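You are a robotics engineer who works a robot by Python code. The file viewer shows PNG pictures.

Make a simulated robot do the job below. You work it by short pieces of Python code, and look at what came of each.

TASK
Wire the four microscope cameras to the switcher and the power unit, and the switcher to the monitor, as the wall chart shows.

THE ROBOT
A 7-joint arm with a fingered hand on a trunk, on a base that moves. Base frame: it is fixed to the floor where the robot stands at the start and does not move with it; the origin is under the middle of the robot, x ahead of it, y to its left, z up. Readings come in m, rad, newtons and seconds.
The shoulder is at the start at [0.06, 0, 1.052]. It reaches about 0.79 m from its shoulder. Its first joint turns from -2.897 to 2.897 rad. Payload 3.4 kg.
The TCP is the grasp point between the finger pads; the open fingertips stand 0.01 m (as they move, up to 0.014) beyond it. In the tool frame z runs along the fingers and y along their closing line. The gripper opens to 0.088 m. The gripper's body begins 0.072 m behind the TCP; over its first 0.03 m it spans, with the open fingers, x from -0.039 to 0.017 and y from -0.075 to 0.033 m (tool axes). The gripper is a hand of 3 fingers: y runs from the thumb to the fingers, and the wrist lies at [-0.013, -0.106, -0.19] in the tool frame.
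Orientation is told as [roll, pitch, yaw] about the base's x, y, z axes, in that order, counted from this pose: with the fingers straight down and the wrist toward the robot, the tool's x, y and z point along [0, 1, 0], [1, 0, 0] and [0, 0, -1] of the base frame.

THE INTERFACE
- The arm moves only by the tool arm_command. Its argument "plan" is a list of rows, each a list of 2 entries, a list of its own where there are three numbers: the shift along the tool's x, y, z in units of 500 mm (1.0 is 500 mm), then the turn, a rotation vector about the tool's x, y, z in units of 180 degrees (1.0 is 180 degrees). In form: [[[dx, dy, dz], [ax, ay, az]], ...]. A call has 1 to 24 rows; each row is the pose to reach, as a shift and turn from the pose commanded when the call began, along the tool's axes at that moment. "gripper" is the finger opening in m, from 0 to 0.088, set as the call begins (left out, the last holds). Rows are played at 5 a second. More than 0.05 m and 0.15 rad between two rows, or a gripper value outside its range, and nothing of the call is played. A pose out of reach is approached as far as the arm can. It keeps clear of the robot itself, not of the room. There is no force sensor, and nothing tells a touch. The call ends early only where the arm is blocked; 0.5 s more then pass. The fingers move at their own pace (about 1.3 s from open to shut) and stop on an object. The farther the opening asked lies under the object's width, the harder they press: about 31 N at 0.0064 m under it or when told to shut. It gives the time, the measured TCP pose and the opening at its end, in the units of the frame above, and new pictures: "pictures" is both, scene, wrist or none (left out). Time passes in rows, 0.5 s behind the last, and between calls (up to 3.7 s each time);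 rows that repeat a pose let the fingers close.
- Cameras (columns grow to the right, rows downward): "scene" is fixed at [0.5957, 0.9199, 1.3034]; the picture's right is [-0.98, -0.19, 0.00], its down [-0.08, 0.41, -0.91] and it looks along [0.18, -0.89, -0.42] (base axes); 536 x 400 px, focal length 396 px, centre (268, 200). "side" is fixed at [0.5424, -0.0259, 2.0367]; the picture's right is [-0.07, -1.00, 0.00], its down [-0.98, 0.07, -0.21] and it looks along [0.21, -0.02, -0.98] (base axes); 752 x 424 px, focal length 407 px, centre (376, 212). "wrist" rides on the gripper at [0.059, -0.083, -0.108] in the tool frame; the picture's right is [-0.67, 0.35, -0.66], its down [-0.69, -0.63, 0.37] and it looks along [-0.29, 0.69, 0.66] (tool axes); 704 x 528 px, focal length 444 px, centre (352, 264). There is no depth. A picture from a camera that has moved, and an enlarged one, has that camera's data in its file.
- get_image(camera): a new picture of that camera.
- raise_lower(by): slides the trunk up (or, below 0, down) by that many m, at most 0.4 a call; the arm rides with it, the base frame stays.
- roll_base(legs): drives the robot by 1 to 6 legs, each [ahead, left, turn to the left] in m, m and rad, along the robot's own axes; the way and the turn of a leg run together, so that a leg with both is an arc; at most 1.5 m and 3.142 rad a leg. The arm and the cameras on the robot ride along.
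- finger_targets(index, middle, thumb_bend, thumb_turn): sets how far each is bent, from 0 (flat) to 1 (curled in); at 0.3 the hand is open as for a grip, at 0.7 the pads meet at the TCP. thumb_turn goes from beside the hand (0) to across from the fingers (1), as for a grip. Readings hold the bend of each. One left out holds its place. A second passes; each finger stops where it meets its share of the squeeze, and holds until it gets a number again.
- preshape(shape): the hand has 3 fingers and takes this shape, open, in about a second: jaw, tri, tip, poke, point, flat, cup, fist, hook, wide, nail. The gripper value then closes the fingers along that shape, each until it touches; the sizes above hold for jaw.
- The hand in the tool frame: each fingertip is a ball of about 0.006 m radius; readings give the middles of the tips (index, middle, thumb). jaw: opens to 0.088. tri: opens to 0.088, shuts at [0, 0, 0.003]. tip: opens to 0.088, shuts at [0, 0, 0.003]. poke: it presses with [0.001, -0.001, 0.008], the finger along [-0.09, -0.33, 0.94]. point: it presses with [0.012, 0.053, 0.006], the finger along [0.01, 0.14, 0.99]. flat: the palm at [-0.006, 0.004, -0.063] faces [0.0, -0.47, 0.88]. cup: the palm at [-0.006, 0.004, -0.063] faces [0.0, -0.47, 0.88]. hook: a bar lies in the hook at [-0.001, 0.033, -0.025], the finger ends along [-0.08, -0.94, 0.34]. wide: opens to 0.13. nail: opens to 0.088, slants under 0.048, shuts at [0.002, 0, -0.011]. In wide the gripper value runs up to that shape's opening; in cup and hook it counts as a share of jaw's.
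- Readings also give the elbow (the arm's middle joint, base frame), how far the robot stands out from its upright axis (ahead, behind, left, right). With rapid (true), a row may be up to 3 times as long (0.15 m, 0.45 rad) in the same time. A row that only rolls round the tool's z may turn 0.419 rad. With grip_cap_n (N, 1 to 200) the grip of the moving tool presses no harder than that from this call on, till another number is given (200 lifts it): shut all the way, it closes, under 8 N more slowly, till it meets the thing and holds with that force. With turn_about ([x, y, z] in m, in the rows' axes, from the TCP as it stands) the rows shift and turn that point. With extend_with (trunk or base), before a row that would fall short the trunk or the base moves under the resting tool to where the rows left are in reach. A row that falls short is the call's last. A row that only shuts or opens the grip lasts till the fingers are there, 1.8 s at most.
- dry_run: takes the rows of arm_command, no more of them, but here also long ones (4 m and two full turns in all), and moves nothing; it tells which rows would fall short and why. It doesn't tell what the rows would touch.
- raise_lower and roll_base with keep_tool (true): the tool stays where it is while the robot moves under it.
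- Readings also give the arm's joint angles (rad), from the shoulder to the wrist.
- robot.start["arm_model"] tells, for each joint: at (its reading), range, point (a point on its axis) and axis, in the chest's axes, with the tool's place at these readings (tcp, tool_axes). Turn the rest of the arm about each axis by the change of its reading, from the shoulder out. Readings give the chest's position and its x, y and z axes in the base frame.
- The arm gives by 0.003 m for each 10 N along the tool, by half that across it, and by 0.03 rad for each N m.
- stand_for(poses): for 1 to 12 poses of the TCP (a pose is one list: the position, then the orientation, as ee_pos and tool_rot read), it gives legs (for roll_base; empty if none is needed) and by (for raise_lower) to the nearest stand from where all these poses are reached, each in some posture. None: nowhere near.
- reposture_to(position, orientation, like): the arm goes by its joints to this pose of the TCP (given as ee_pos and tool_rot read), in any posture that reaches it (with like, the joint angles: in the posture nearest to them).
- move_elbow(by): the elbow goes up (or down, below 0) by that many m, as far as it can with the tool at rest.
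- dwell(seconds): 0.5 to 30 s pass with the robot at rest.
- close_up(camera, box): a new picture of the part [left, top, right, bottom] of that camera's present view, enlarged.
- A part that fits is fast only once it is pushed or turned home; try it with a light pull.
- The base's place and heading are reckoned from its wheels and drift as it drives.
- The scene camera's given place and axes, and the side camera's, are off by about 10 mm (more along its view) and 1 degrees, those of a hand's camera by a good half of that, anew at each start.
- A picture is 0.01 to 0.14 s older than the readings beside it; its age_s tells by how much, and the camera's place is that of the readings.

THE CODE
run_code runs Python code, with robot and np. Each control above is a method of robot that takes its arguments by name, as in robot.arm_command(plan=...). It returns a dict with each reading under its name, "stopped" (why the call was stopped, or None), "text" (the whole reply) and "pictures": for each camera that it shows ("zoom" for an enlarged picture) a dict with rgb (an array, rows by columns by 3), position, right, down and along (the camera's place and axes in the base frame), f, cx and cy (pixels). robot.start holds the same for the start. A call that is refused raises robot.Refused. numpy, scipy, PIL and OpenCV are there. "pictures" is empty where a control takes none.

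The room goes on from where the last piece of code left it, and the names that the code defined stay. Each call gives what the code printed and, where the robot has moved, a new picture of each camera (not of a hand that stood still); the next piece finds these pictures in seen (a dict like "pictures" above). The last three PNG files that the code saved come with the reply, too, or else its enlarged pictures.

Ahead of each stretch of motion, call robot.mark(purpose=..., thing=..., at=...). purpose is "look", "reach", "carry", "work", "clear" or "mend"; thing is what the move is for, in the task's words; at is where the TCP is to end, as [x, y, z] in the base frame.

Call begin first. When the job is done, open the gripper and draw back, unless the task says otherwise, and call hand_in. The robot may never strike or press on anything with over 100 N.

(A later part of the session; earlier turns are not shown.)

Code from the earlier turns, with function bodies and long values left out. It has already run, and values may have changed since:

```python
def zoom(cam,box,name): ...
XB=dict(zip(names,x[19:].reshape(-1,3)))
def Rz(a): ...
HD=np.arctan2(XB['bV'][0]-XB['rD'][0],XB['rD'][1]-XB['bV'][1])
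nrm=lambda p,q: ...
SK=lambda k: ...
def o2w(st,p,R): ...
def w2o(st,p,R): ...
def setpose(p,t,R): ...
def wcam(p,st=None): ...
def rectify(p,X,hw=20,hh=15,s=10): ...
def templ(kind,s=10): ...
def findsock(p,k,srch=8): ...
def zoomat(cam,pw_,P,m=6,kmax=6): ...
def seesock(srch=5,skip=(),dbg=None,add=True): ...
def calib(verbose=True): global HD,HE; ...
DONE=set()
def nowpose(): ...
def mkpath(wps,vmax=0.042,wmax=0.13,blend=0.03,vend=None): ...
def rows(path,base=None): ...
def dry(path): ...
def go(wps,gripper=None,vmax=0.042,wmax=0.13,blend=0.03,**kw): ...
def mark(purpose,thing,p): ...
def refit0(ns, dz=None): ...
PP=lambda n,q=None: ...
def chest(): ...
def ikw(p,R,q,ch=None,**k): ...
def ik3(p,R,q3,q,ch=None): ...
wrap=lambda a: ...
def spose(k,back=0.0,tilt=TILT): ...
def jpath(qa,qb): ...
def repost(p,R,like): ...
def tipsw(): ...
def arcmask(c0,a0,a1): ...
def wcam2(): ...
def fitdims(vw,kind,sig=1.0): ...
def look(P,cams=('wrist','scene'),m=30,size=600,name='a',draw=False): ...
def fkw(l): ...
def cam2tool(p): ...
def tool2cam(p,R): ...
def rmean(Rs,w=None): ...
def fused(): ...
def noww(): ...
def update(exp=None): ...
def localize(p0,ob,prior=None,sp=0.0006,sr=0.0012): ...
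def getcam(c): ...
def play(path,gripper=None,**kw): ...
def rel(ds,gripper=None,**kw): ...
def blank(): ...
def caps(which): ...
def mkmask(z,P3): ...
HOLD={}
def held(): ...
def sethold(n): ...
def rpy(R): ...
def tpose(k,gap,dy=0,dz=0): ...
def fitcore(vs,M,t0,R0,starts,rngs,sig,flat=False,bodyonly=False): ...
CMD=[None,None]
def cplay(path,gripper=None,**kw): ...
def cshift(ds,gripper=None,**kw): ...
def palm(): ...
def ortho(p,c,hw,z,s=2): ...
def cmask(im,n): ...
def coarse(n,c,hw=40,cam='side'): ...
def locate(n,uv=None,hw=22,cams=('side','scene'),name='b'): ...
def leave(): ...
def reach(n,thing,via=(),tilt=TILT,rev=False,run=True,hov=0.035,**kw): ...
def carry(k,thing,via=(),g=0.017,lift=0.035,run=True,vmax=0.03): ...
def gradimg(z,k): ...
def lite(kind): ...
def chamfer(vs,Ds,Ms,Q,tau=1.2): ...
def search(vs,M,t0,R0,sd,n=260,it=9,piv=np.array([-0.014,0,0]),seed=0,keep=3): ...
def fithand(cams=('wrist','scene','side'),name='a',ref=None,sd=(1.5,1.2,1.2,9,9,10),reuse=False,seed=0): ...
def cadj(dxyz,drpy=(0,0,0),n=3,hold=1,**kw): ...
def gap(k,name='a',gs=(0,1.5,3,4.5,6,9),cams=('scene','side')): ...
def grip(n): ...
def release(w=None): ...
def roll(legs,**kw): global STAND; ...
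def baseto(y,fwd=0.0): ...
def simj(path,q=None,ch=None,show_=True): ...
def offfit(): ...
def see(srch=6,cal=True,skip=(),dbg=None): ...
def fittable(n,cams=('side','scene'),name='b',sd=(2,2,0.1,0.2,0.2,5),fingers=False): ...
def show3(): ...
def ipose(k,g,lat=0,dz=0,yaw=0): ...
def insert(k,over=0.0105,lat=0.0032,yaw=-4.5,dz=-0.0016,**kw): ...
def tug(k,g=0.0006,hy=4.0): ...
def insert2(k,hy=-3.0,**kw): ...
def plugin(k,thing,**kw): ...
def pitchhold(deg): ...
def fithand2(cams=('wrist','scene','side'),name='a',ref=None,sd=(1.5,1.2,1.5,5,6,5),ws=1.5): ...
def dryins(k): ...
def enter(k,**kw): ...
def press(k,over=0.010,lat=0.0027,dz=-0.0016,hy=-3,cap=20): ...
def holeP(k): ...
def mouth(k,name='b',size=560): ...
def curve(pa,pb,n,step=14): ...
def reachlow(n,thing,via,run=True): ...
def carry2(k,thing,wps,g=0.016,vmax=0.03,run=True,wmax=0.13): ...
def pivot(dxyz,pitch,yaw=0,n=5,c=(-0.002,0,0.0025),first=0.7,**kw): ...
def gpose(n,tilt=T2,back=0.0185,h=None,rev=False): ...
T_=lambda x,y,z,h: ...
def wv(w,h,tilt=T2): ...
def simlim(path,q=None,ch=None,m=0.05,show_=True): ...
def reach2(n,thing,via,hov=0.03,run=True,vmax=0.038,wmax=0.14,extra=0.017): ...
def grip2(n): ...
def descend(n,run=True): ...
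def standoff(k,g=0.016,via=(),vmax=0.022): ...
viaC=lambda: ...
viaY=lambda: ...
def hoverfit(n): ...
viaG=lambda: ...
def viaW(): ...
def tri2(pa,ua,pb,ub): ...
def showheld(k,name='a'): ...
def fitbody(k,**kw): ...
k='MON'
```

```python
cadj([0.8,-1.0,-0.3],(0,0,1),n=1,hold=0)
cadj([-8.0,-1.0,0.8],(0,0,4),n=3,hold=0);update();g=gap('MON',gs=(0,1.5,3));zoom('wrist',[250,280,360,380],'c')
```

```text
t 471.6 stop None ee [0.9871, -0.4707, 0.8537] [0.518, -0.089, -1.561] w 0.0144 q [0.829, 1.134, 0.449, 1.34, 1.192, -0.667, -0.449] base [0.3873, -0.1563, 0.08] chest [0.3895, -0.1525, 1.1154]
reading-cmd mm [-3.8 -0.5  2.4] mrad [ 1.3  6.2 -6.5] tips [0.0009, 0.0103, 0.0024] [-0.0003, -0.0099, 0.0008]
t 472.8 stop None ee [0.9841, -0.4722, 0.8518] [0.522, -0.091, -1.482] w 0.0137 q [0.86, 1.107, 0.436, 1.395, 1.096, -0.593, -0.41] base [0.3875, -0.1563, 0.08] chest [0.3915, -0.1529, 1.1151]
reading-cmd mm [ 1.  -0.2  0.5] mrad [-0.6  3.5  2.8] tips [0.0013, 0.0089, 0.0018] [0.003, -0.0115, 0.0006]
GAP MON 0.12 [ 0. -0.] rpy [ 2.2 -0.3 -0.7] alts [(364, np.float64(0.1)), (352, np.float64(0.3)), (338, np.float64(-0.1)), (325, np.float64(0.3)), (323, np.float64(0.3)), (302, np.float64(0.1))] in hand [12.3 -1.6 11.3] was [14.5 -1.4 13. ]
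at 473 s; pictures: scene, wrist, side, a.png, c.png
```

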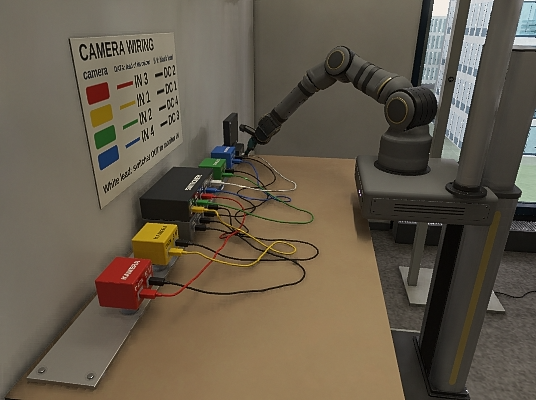

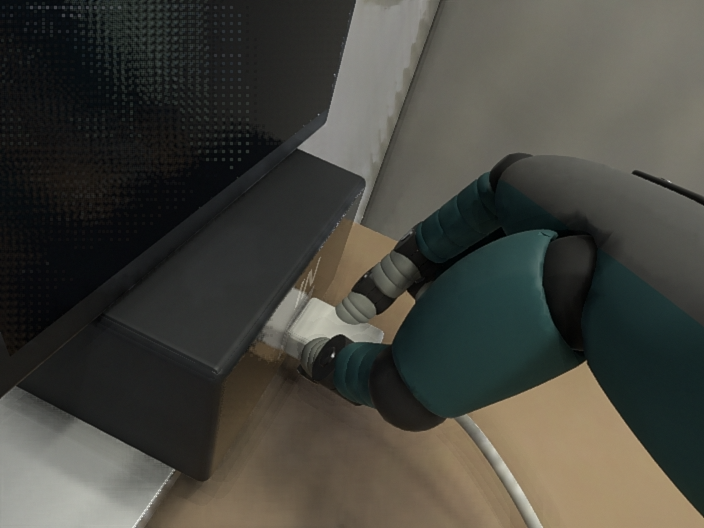

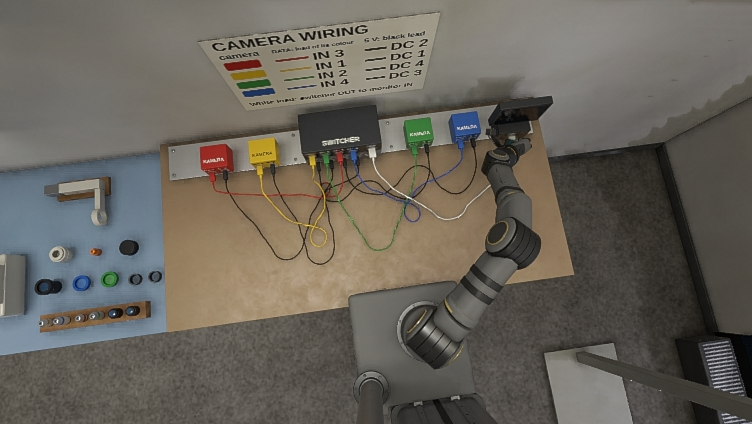

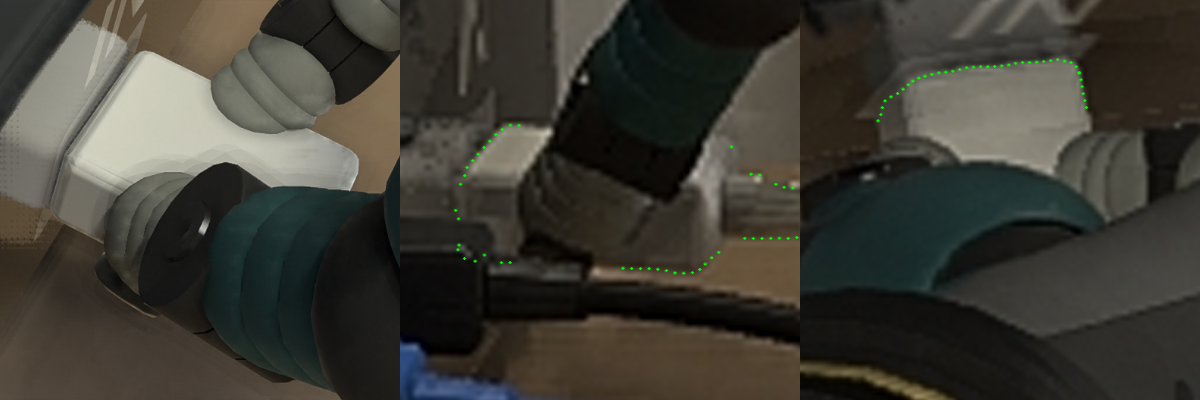

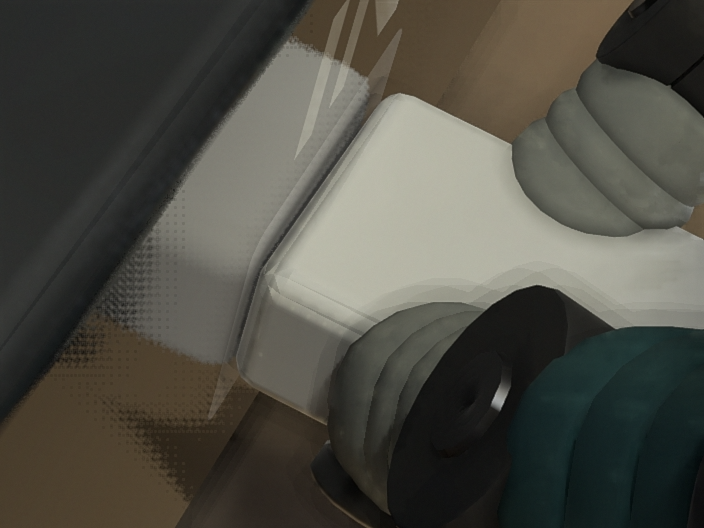

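```python
DONE.add('MON');end=T_(0.83,-0.48,0.96,-0.1)
mark('clear','white lead at the monitor IN',end[0]);release(0.033)
p,R=noww();path=mkpath([(p+Rz(HD)@[-0.03,0,0.028],R),end],vmax=0.034,blend=0.018);simlim(path);d=dry(path);print(len(path),d[:30])
if d.startswith('every'): play(path,gripper=0.06)
HOLD['on']=False
KK={k:('hd' if k in('OUT','MON') else 'dc' if k.startswith('DC') or k.endswith('V') else 'usb') for k in XB if k in DONE};print(len(KK))
from PIL import Image
import os
tiles={}
for k,kind in KK.items():
    HOLD['kind']=kind;gap(k,name='a',gs=(0,1.5,3))
blank()
```

```text
t 474.2 stop None ee [0.9845, -0.4706, 0.8523] [0.522, -0.089, -1.484] w 0.0312 q [0.86, 1.105, 0.436, 1.396, 1.098, -0.593, -0.41] base [0.3873, -0.1563, 0.08] chest [0.3911, -0.1528, 1.1151]
reading-cmd mm [1.  0.2 0.3] mrad [0.7 3.7 0.9] tips [0.0003, 0.0214, 0.0042] [0.0009, -0.0229, 0.0025]
q end [ 1.19  0.5   0.52  2.06  1.08 -0.49 -0.11] elbow end [ 0.52 -0.28  1.33] min z 1.217 max err 0.0 max dq 0.13
7 every row is in reach
fingerti
t 476.4 stop None ee [0.8464, -0.4745, 0.9609] [0.613, -0.001, -1.658] w 0.0603 q [1.189, 0.49, 0.515, 2.058, 1.086, -0.485, -0.117] base [0.3873, -0.1563, 0.08] chest [0.3908, -0.1521, 1.1135]
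reading-expected mm [-1.5  0.7  1. ] mrad [-0.3 -1.3 -3.2]
18
GAP DC1 -0.16 [0.1 0.1] rpy [-0.1 -0.4  0.2] alts [(961, np.float64(-0.2)), (916, np.float64(0.1)), (757, np.float64(-0.2)), (714, np.float64(-0.0)), (596, np.float64(2.3)), (590, np.float64(0.5))] in hand [ -19.3 -611.   123.1] was [14.5 -1.4 13. ]
GAP DC2 -0.14 [0.1 0.1] rpy [-0.  -0.  -0.8] alts [(956, np.float64(-0.1)), (778, np.float64(-0.2)), (718, np.float64(0.1)), (718, np.float64(-0.0)), (666, np.float64(1.1)), (645, np.float64(0.2))] in hand [ -13.9 -571.5  126.9] was [14.5 -1.4 13. ]
GAP DC3 0.09 [-0.3 -0.3] rpy [ 1.6 -0.4  0.4] alts [(933, np.float64(0.1)), (926, np.float64(0.1)), (715, np.float64(1.2)), (681, np.float64(0.3)), (674, np.float64(0.4)), (661, np.float64(2.9))] in hand [  -8.9 -531.6  130.9] was [14.5 -1.4 13. ]
GAP DC4 -0.13 [ 0.3 -0.1] rpy [ 0.1  0.4 -1. ] alts [(938, np.float64(-0.1)), (692, np.float64(-0.3)), (683, np.float64(0.1)), (682, np.float64(0.3)), (680, np.float64(1.3)), (629, np.float64(1.3))] in hand [  -3.4 -492.8  134.5] was [14.5 -1.4 13. ]
GAP IN1 -0.05 [ 0.3 -0. ] rpy [0.8 0.3 0.1] alts [(1225, np.float64(-0.1)), (992, np.float64(-0.0)), (921, np.float64(0.9)), (859, np.float64(0.2)), (842, np.float64(-0.0)), (827, np.float64(3.0))] in hand [  10.9 -620.9   77.3] was [14.5 -1.4 13. ]
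GAP IN2 -0.06 [ 0. -0.] rpy [0. 0. 0.] alts [(1022, np.float64(-0.1)), (892, np.float64(-0.1)), (825, np.float64(1.1)), (766, np.float64(0.0)), (737, np.float64(2.7)), (724, np.float64(1.1))] in hand [  16.3 -581.3   81.1] was [14.5 -1.4 13. ]
GAP IN3 -0.13 [0.2 0. ] rpy [1.3 0.2 0.1] alts [(1257, np.float64(-0.1)), (982, np.float64(-0.1)), (976, np.float64(0.9)), (907, np.float64(-0.1)), (826, np.float64(2.4)), (805, np.float64(-0.4))] in hand [  21.7 -541.9   84.8] was [14.5 -1.4 13. ]
GAP IN4 -0.16 [-0.  -0.1] rpy [ 1.3 -0.2  0.2] alts [(1182, np.float64(-0.2)), (972, np.float64(-0.1)), (963, np.float64(0.9)), (851, np.float64(-0.0)), (795, np.float64(0.3)), (790, np.float64(2.8))] in hand [  27.  -502.3   88.7] was [14.5 -1.4 13. ]
GAP MON -0.14 [-0.2 -1.5] rpy [-2.3  2.  -1.2] alts [(937, np.float64(-0.1)), (888, np.float64(0.2)), (861, np.float64(-0.1)), (750, np.float64(0.3)), (741, np.float64(0.6)), (728, np.float64(0.0))] in hand [ 60.3 -19.2 180.7] was [14.5 -1.4 13. ]
GAP OUT -0.13 [-0.4 -0.2] rpy [ 0.5  0.1 -0. ] alts [(1222, np.float64(-0.1)), (995, np.float64(-0.2)), (981, np.float64(0.0)), (853, np.float64(1.1)), (800, np.float64(0.6)), (790, np.float64(2.9))] in hand [  34.3 -447.7   93.9] was [14.5 -1.4 13. ]
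GAP bD -0.15 [ 0.2 -0.1] rpy [ 0.6  0.3 -0.7] alts [(993, np.float64(-0.2)), (909, np.float64(-0.1)), (788, np.float64(0.1)), (775, np.float64(0.8)), (731, np.float64(0.0)), (730, np.float64(0.8))] in hand [  56.7 -186.   137.6] was [14.5 -1.4 13. ]
GAP bV -0.26 [-0.  -0.1] rpy [ 0.7  0.8 -0.1] alts [(922, np.float64(-0.3)), (796, np.float64(-0.1)), (762, np.float64(-0.4)), (651, np.float64(1.2)), (591, np.float64(2.4)), (575, np.float64(-0.4))] in hand [  61.9 -148.4  141.2] was [14.5 -1.4 13. ]
GAP gD -0.05 [0.2 0.1] rpy [ 1.4  0.6 -0.6] alts [(1027, np.float64(-0.0)), (982, np.float64(-0.0)), (810, np.float64(0.9)), (787, np.float64(-0.2)), (702, np.float64(0.2)), (678, np.float64(-0.6))] in hand [  38.  -324.   124.2] was [14.5 -1.4 13. ]
GAP gV -0.11 [0.1 0.4] rpy [ 0.7  0.3 -0.2] alts [(1009, np.float64(-0.1)), (890, np.float64(-0.0)), (873, np.float64(-0.0)), (810, np.float64(-0.2)), (725, np.float64(1.2)), (686, np.float64(-0.3))] in hand [  43.3 -286.5  127.6] was [14.5 -1.4 13. ]
GAP rD 0.15 [-0.3  0.2] rpy [1.8 0.1 1. ] alts [(1478, np.float64(0.2)), (1206, np.float64(0.3)), (1199, np.float64(0.3)), (1041, np.float64(1.0)), (849, np.float64(0.0)), (824, np.float64(0.1))] in hand [ -42.3 -915.4   67.8] was [14.5 -1.4 13. ]
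GAP rV -0.05 [-0.1 -0.1] rpy [ 0.7 -1.3  0. ] alts [(1513, np.float64(-0.0)), (1485, np.float64(-0.0)), (1114, np.float64(0.9)), (1063, np.float64(0.9)), (975, np.float64(2.3)), (937, np.float64(0.1))] in hand [ -37.3 -878.1   71.5] was [14.5 -1.4 13. ]
GAP yD -0.03 [-0.1  0.1] rpy [1.2 0.4 0.3] alts [(1281, np.float64(-0.0)), (1230, np.float64(0.2)), (1169, np.float64(-0.0)), (1168, np.float64(-0.0)), (789, np.float64(-0.1)), (717, np.float64(3.5))] in hand [ -23.5 -777.4   81. ] was [14.5 -1.4 13. ]
GAP yV 0.34 [-0.1  0.2] rpy [ 1.  -1.6  0.1] alts [(1195, np.float64(0.3)), (1141, np.float64(0.2)), (1036, np.float64(0.2)), (947, np.float64(0.4)), (939, np.float64(0.4)), (935, np.float64(0.4))] in hand [ -18.7 -739.9   84.3] was [14.5 -1.4 13. ]
at 476 s; pictures: scene, wrist, side, a.png
```

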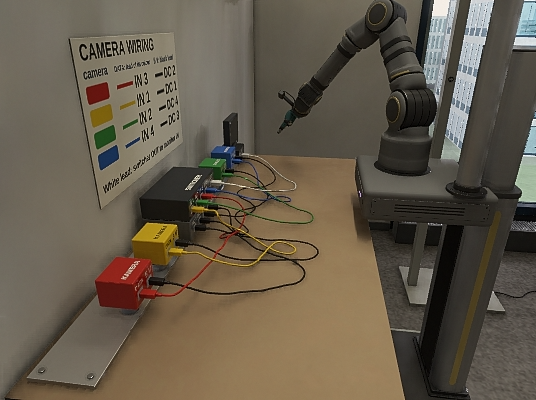

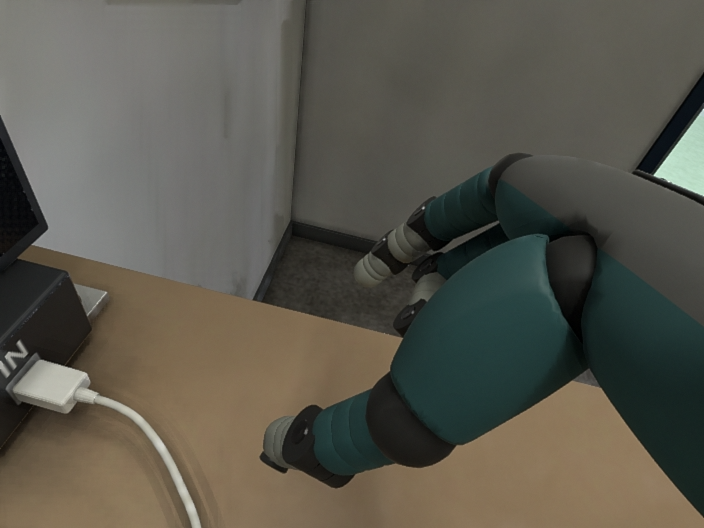

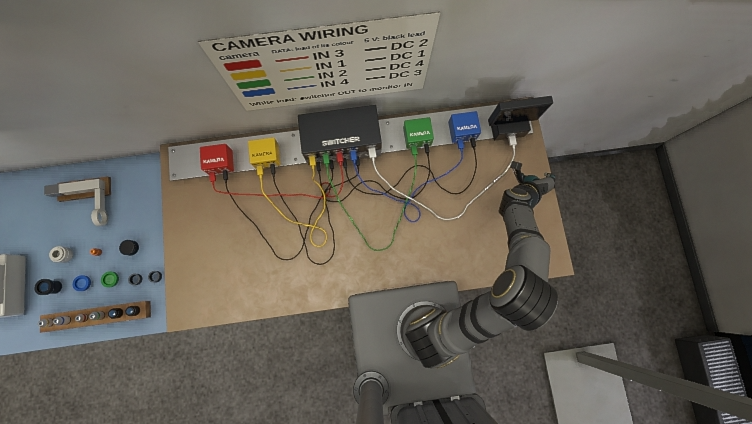

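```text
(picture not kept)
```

```python
HOLD['kind']='dc';gap('yV',name='a',gs=(0,1,2));gap('rV',name='b',gs=(0,1,2))
for c in('scene','side'):
    gap('yV',name=None,gs=(0,1,2),cams=(c,)) if False else None
zoom('scene',[160,228,196,255],'c');print(Rz(-HD)@(XB['yV']-XB['yD']),Rz(-HD)@(XB['rV']-XB['rD']),Rz(-HD)@(XB['gV']-XB['gD']),Rz(-HD)@(XB['bV']-XB['bD']),[round((Rz(-HD)@(XB[k]-XB['IN1']))[0]*1000,2) for k in XB])
```

```text
GAP yV 0.21 [-0.1  0.1] rpy [ 0.5 -1.3 -0. ] alts [(1235, np.float64(0.2)), (1138, np.float64(0.2)), (1062, np.float64(0.2)), (971, np.float64(0.2)), (949, np.float64(0.4)), (939, np.float64(0.4))] in hand [ -18.6 -739.9   84.4] was [14.5 -1.4 13. ]
GAP rV -0.04 [-0.1 -0.1] rpy [ 0.7 -1.3  0. ] alts [(1511, np.float64(-0.0)), (1484, np.float64(-0.0)), (1476, np.float64(-0.0)), (1467, np.float64(-0.0)), (1112, np.float64(0.9)), (1064, np.float64(1.5))] in hand [ -37.3 -878.1   71.5] was [14.5 -1.4 13. ]
[-0.    -0.038  0.   ] [-0.0001 -0.0381  0.0003] [-0.     -0.0379  0.    ] [-0.0001 -0.0379  0.0001] [np.float64(-99.42), np.float64(-104.54), np.float64(-114.94), np.float64(-103.49), np.float64(-212.46), np.float64(-255.09), np.float64(-360.08), np.float64(-373.61), np.float64(-0.1), np.float64(-0.07), np.float64(-0.08), np.float64(-0.07), np.float64(-148.89), np.float64(-196.45), np.float64(0.0), np.float64(-0.0), np.float64(0.02), np.float64(0.01), np.float64(0.09), np.float64(-0.02), np.float64(-134.9), np.float64(-184.47), np.float64(-71.89), np.float64(-76.23), np.float64(-247.44), np.float64(-298.99), np.float64(-384.17), np.float64(-362.94), np.float64(0.04), np.float64(-0.01), np.float64(0.03), np.float64(-0.01), np.float64(-0.01), np.float64(-0.13), np.float64(-0.06), np.float64(-0.1)]
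at 476 s; pictures: a.png, b.png, c.png
```

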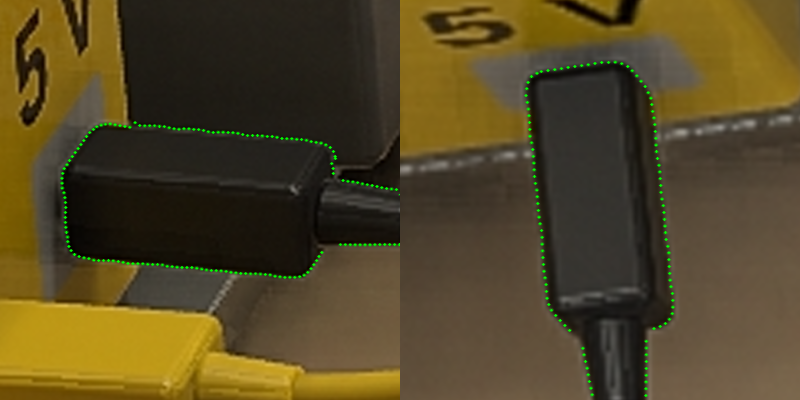

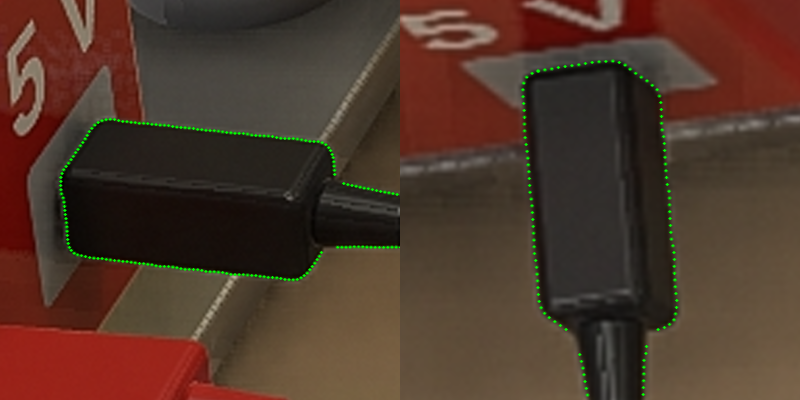

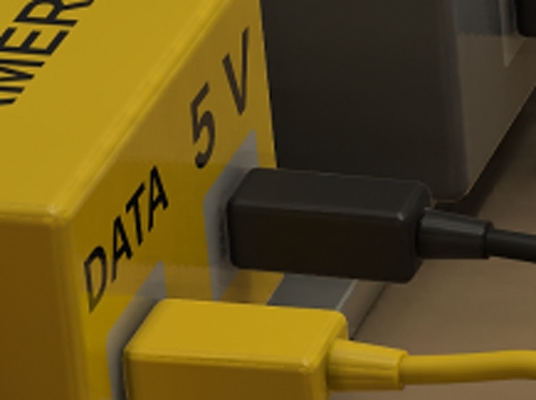

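```python
zoom('side',[190,5,450,115],'a');zoom('side',[195,130,385,275],'b');zoom('side',[300,110,530,255],'c')
```

```text
at 476 s; pictures: a.png, b.png, c.png
```

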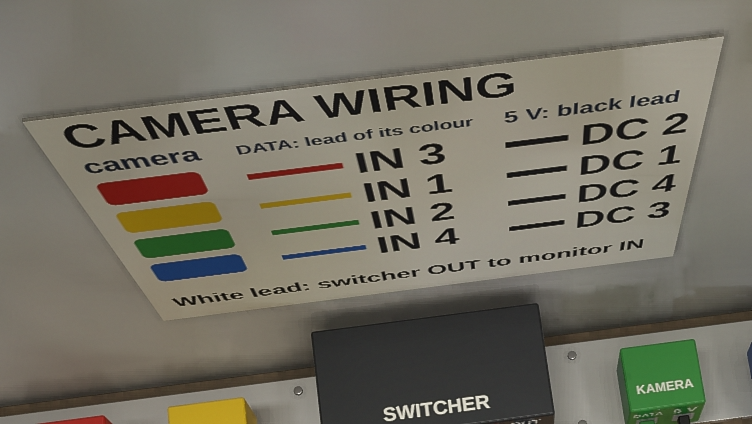

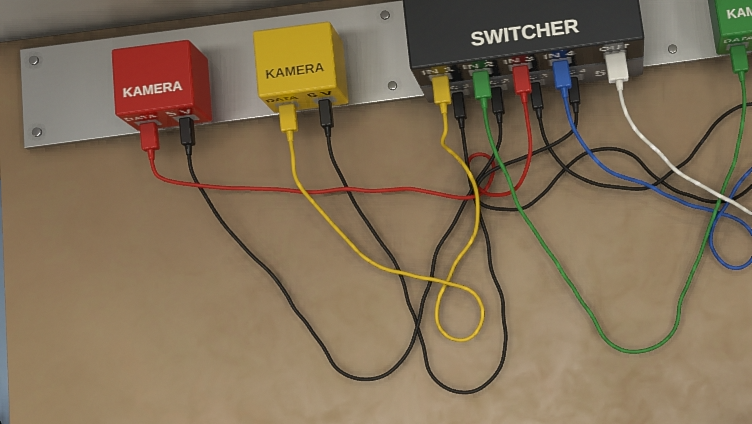

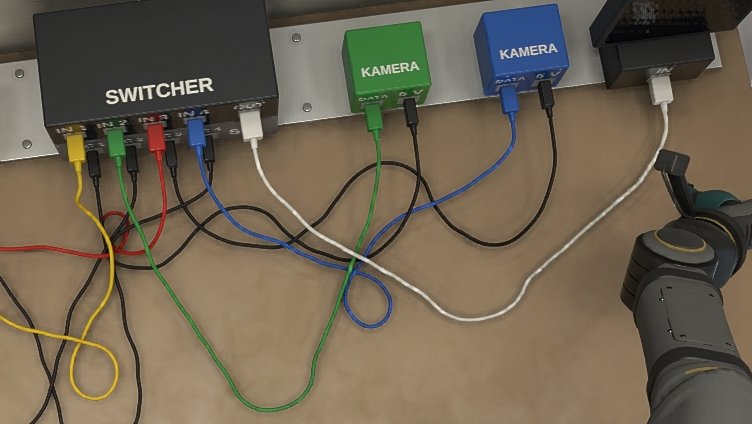

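Request:
hand_in()

```text
Handed in.
```

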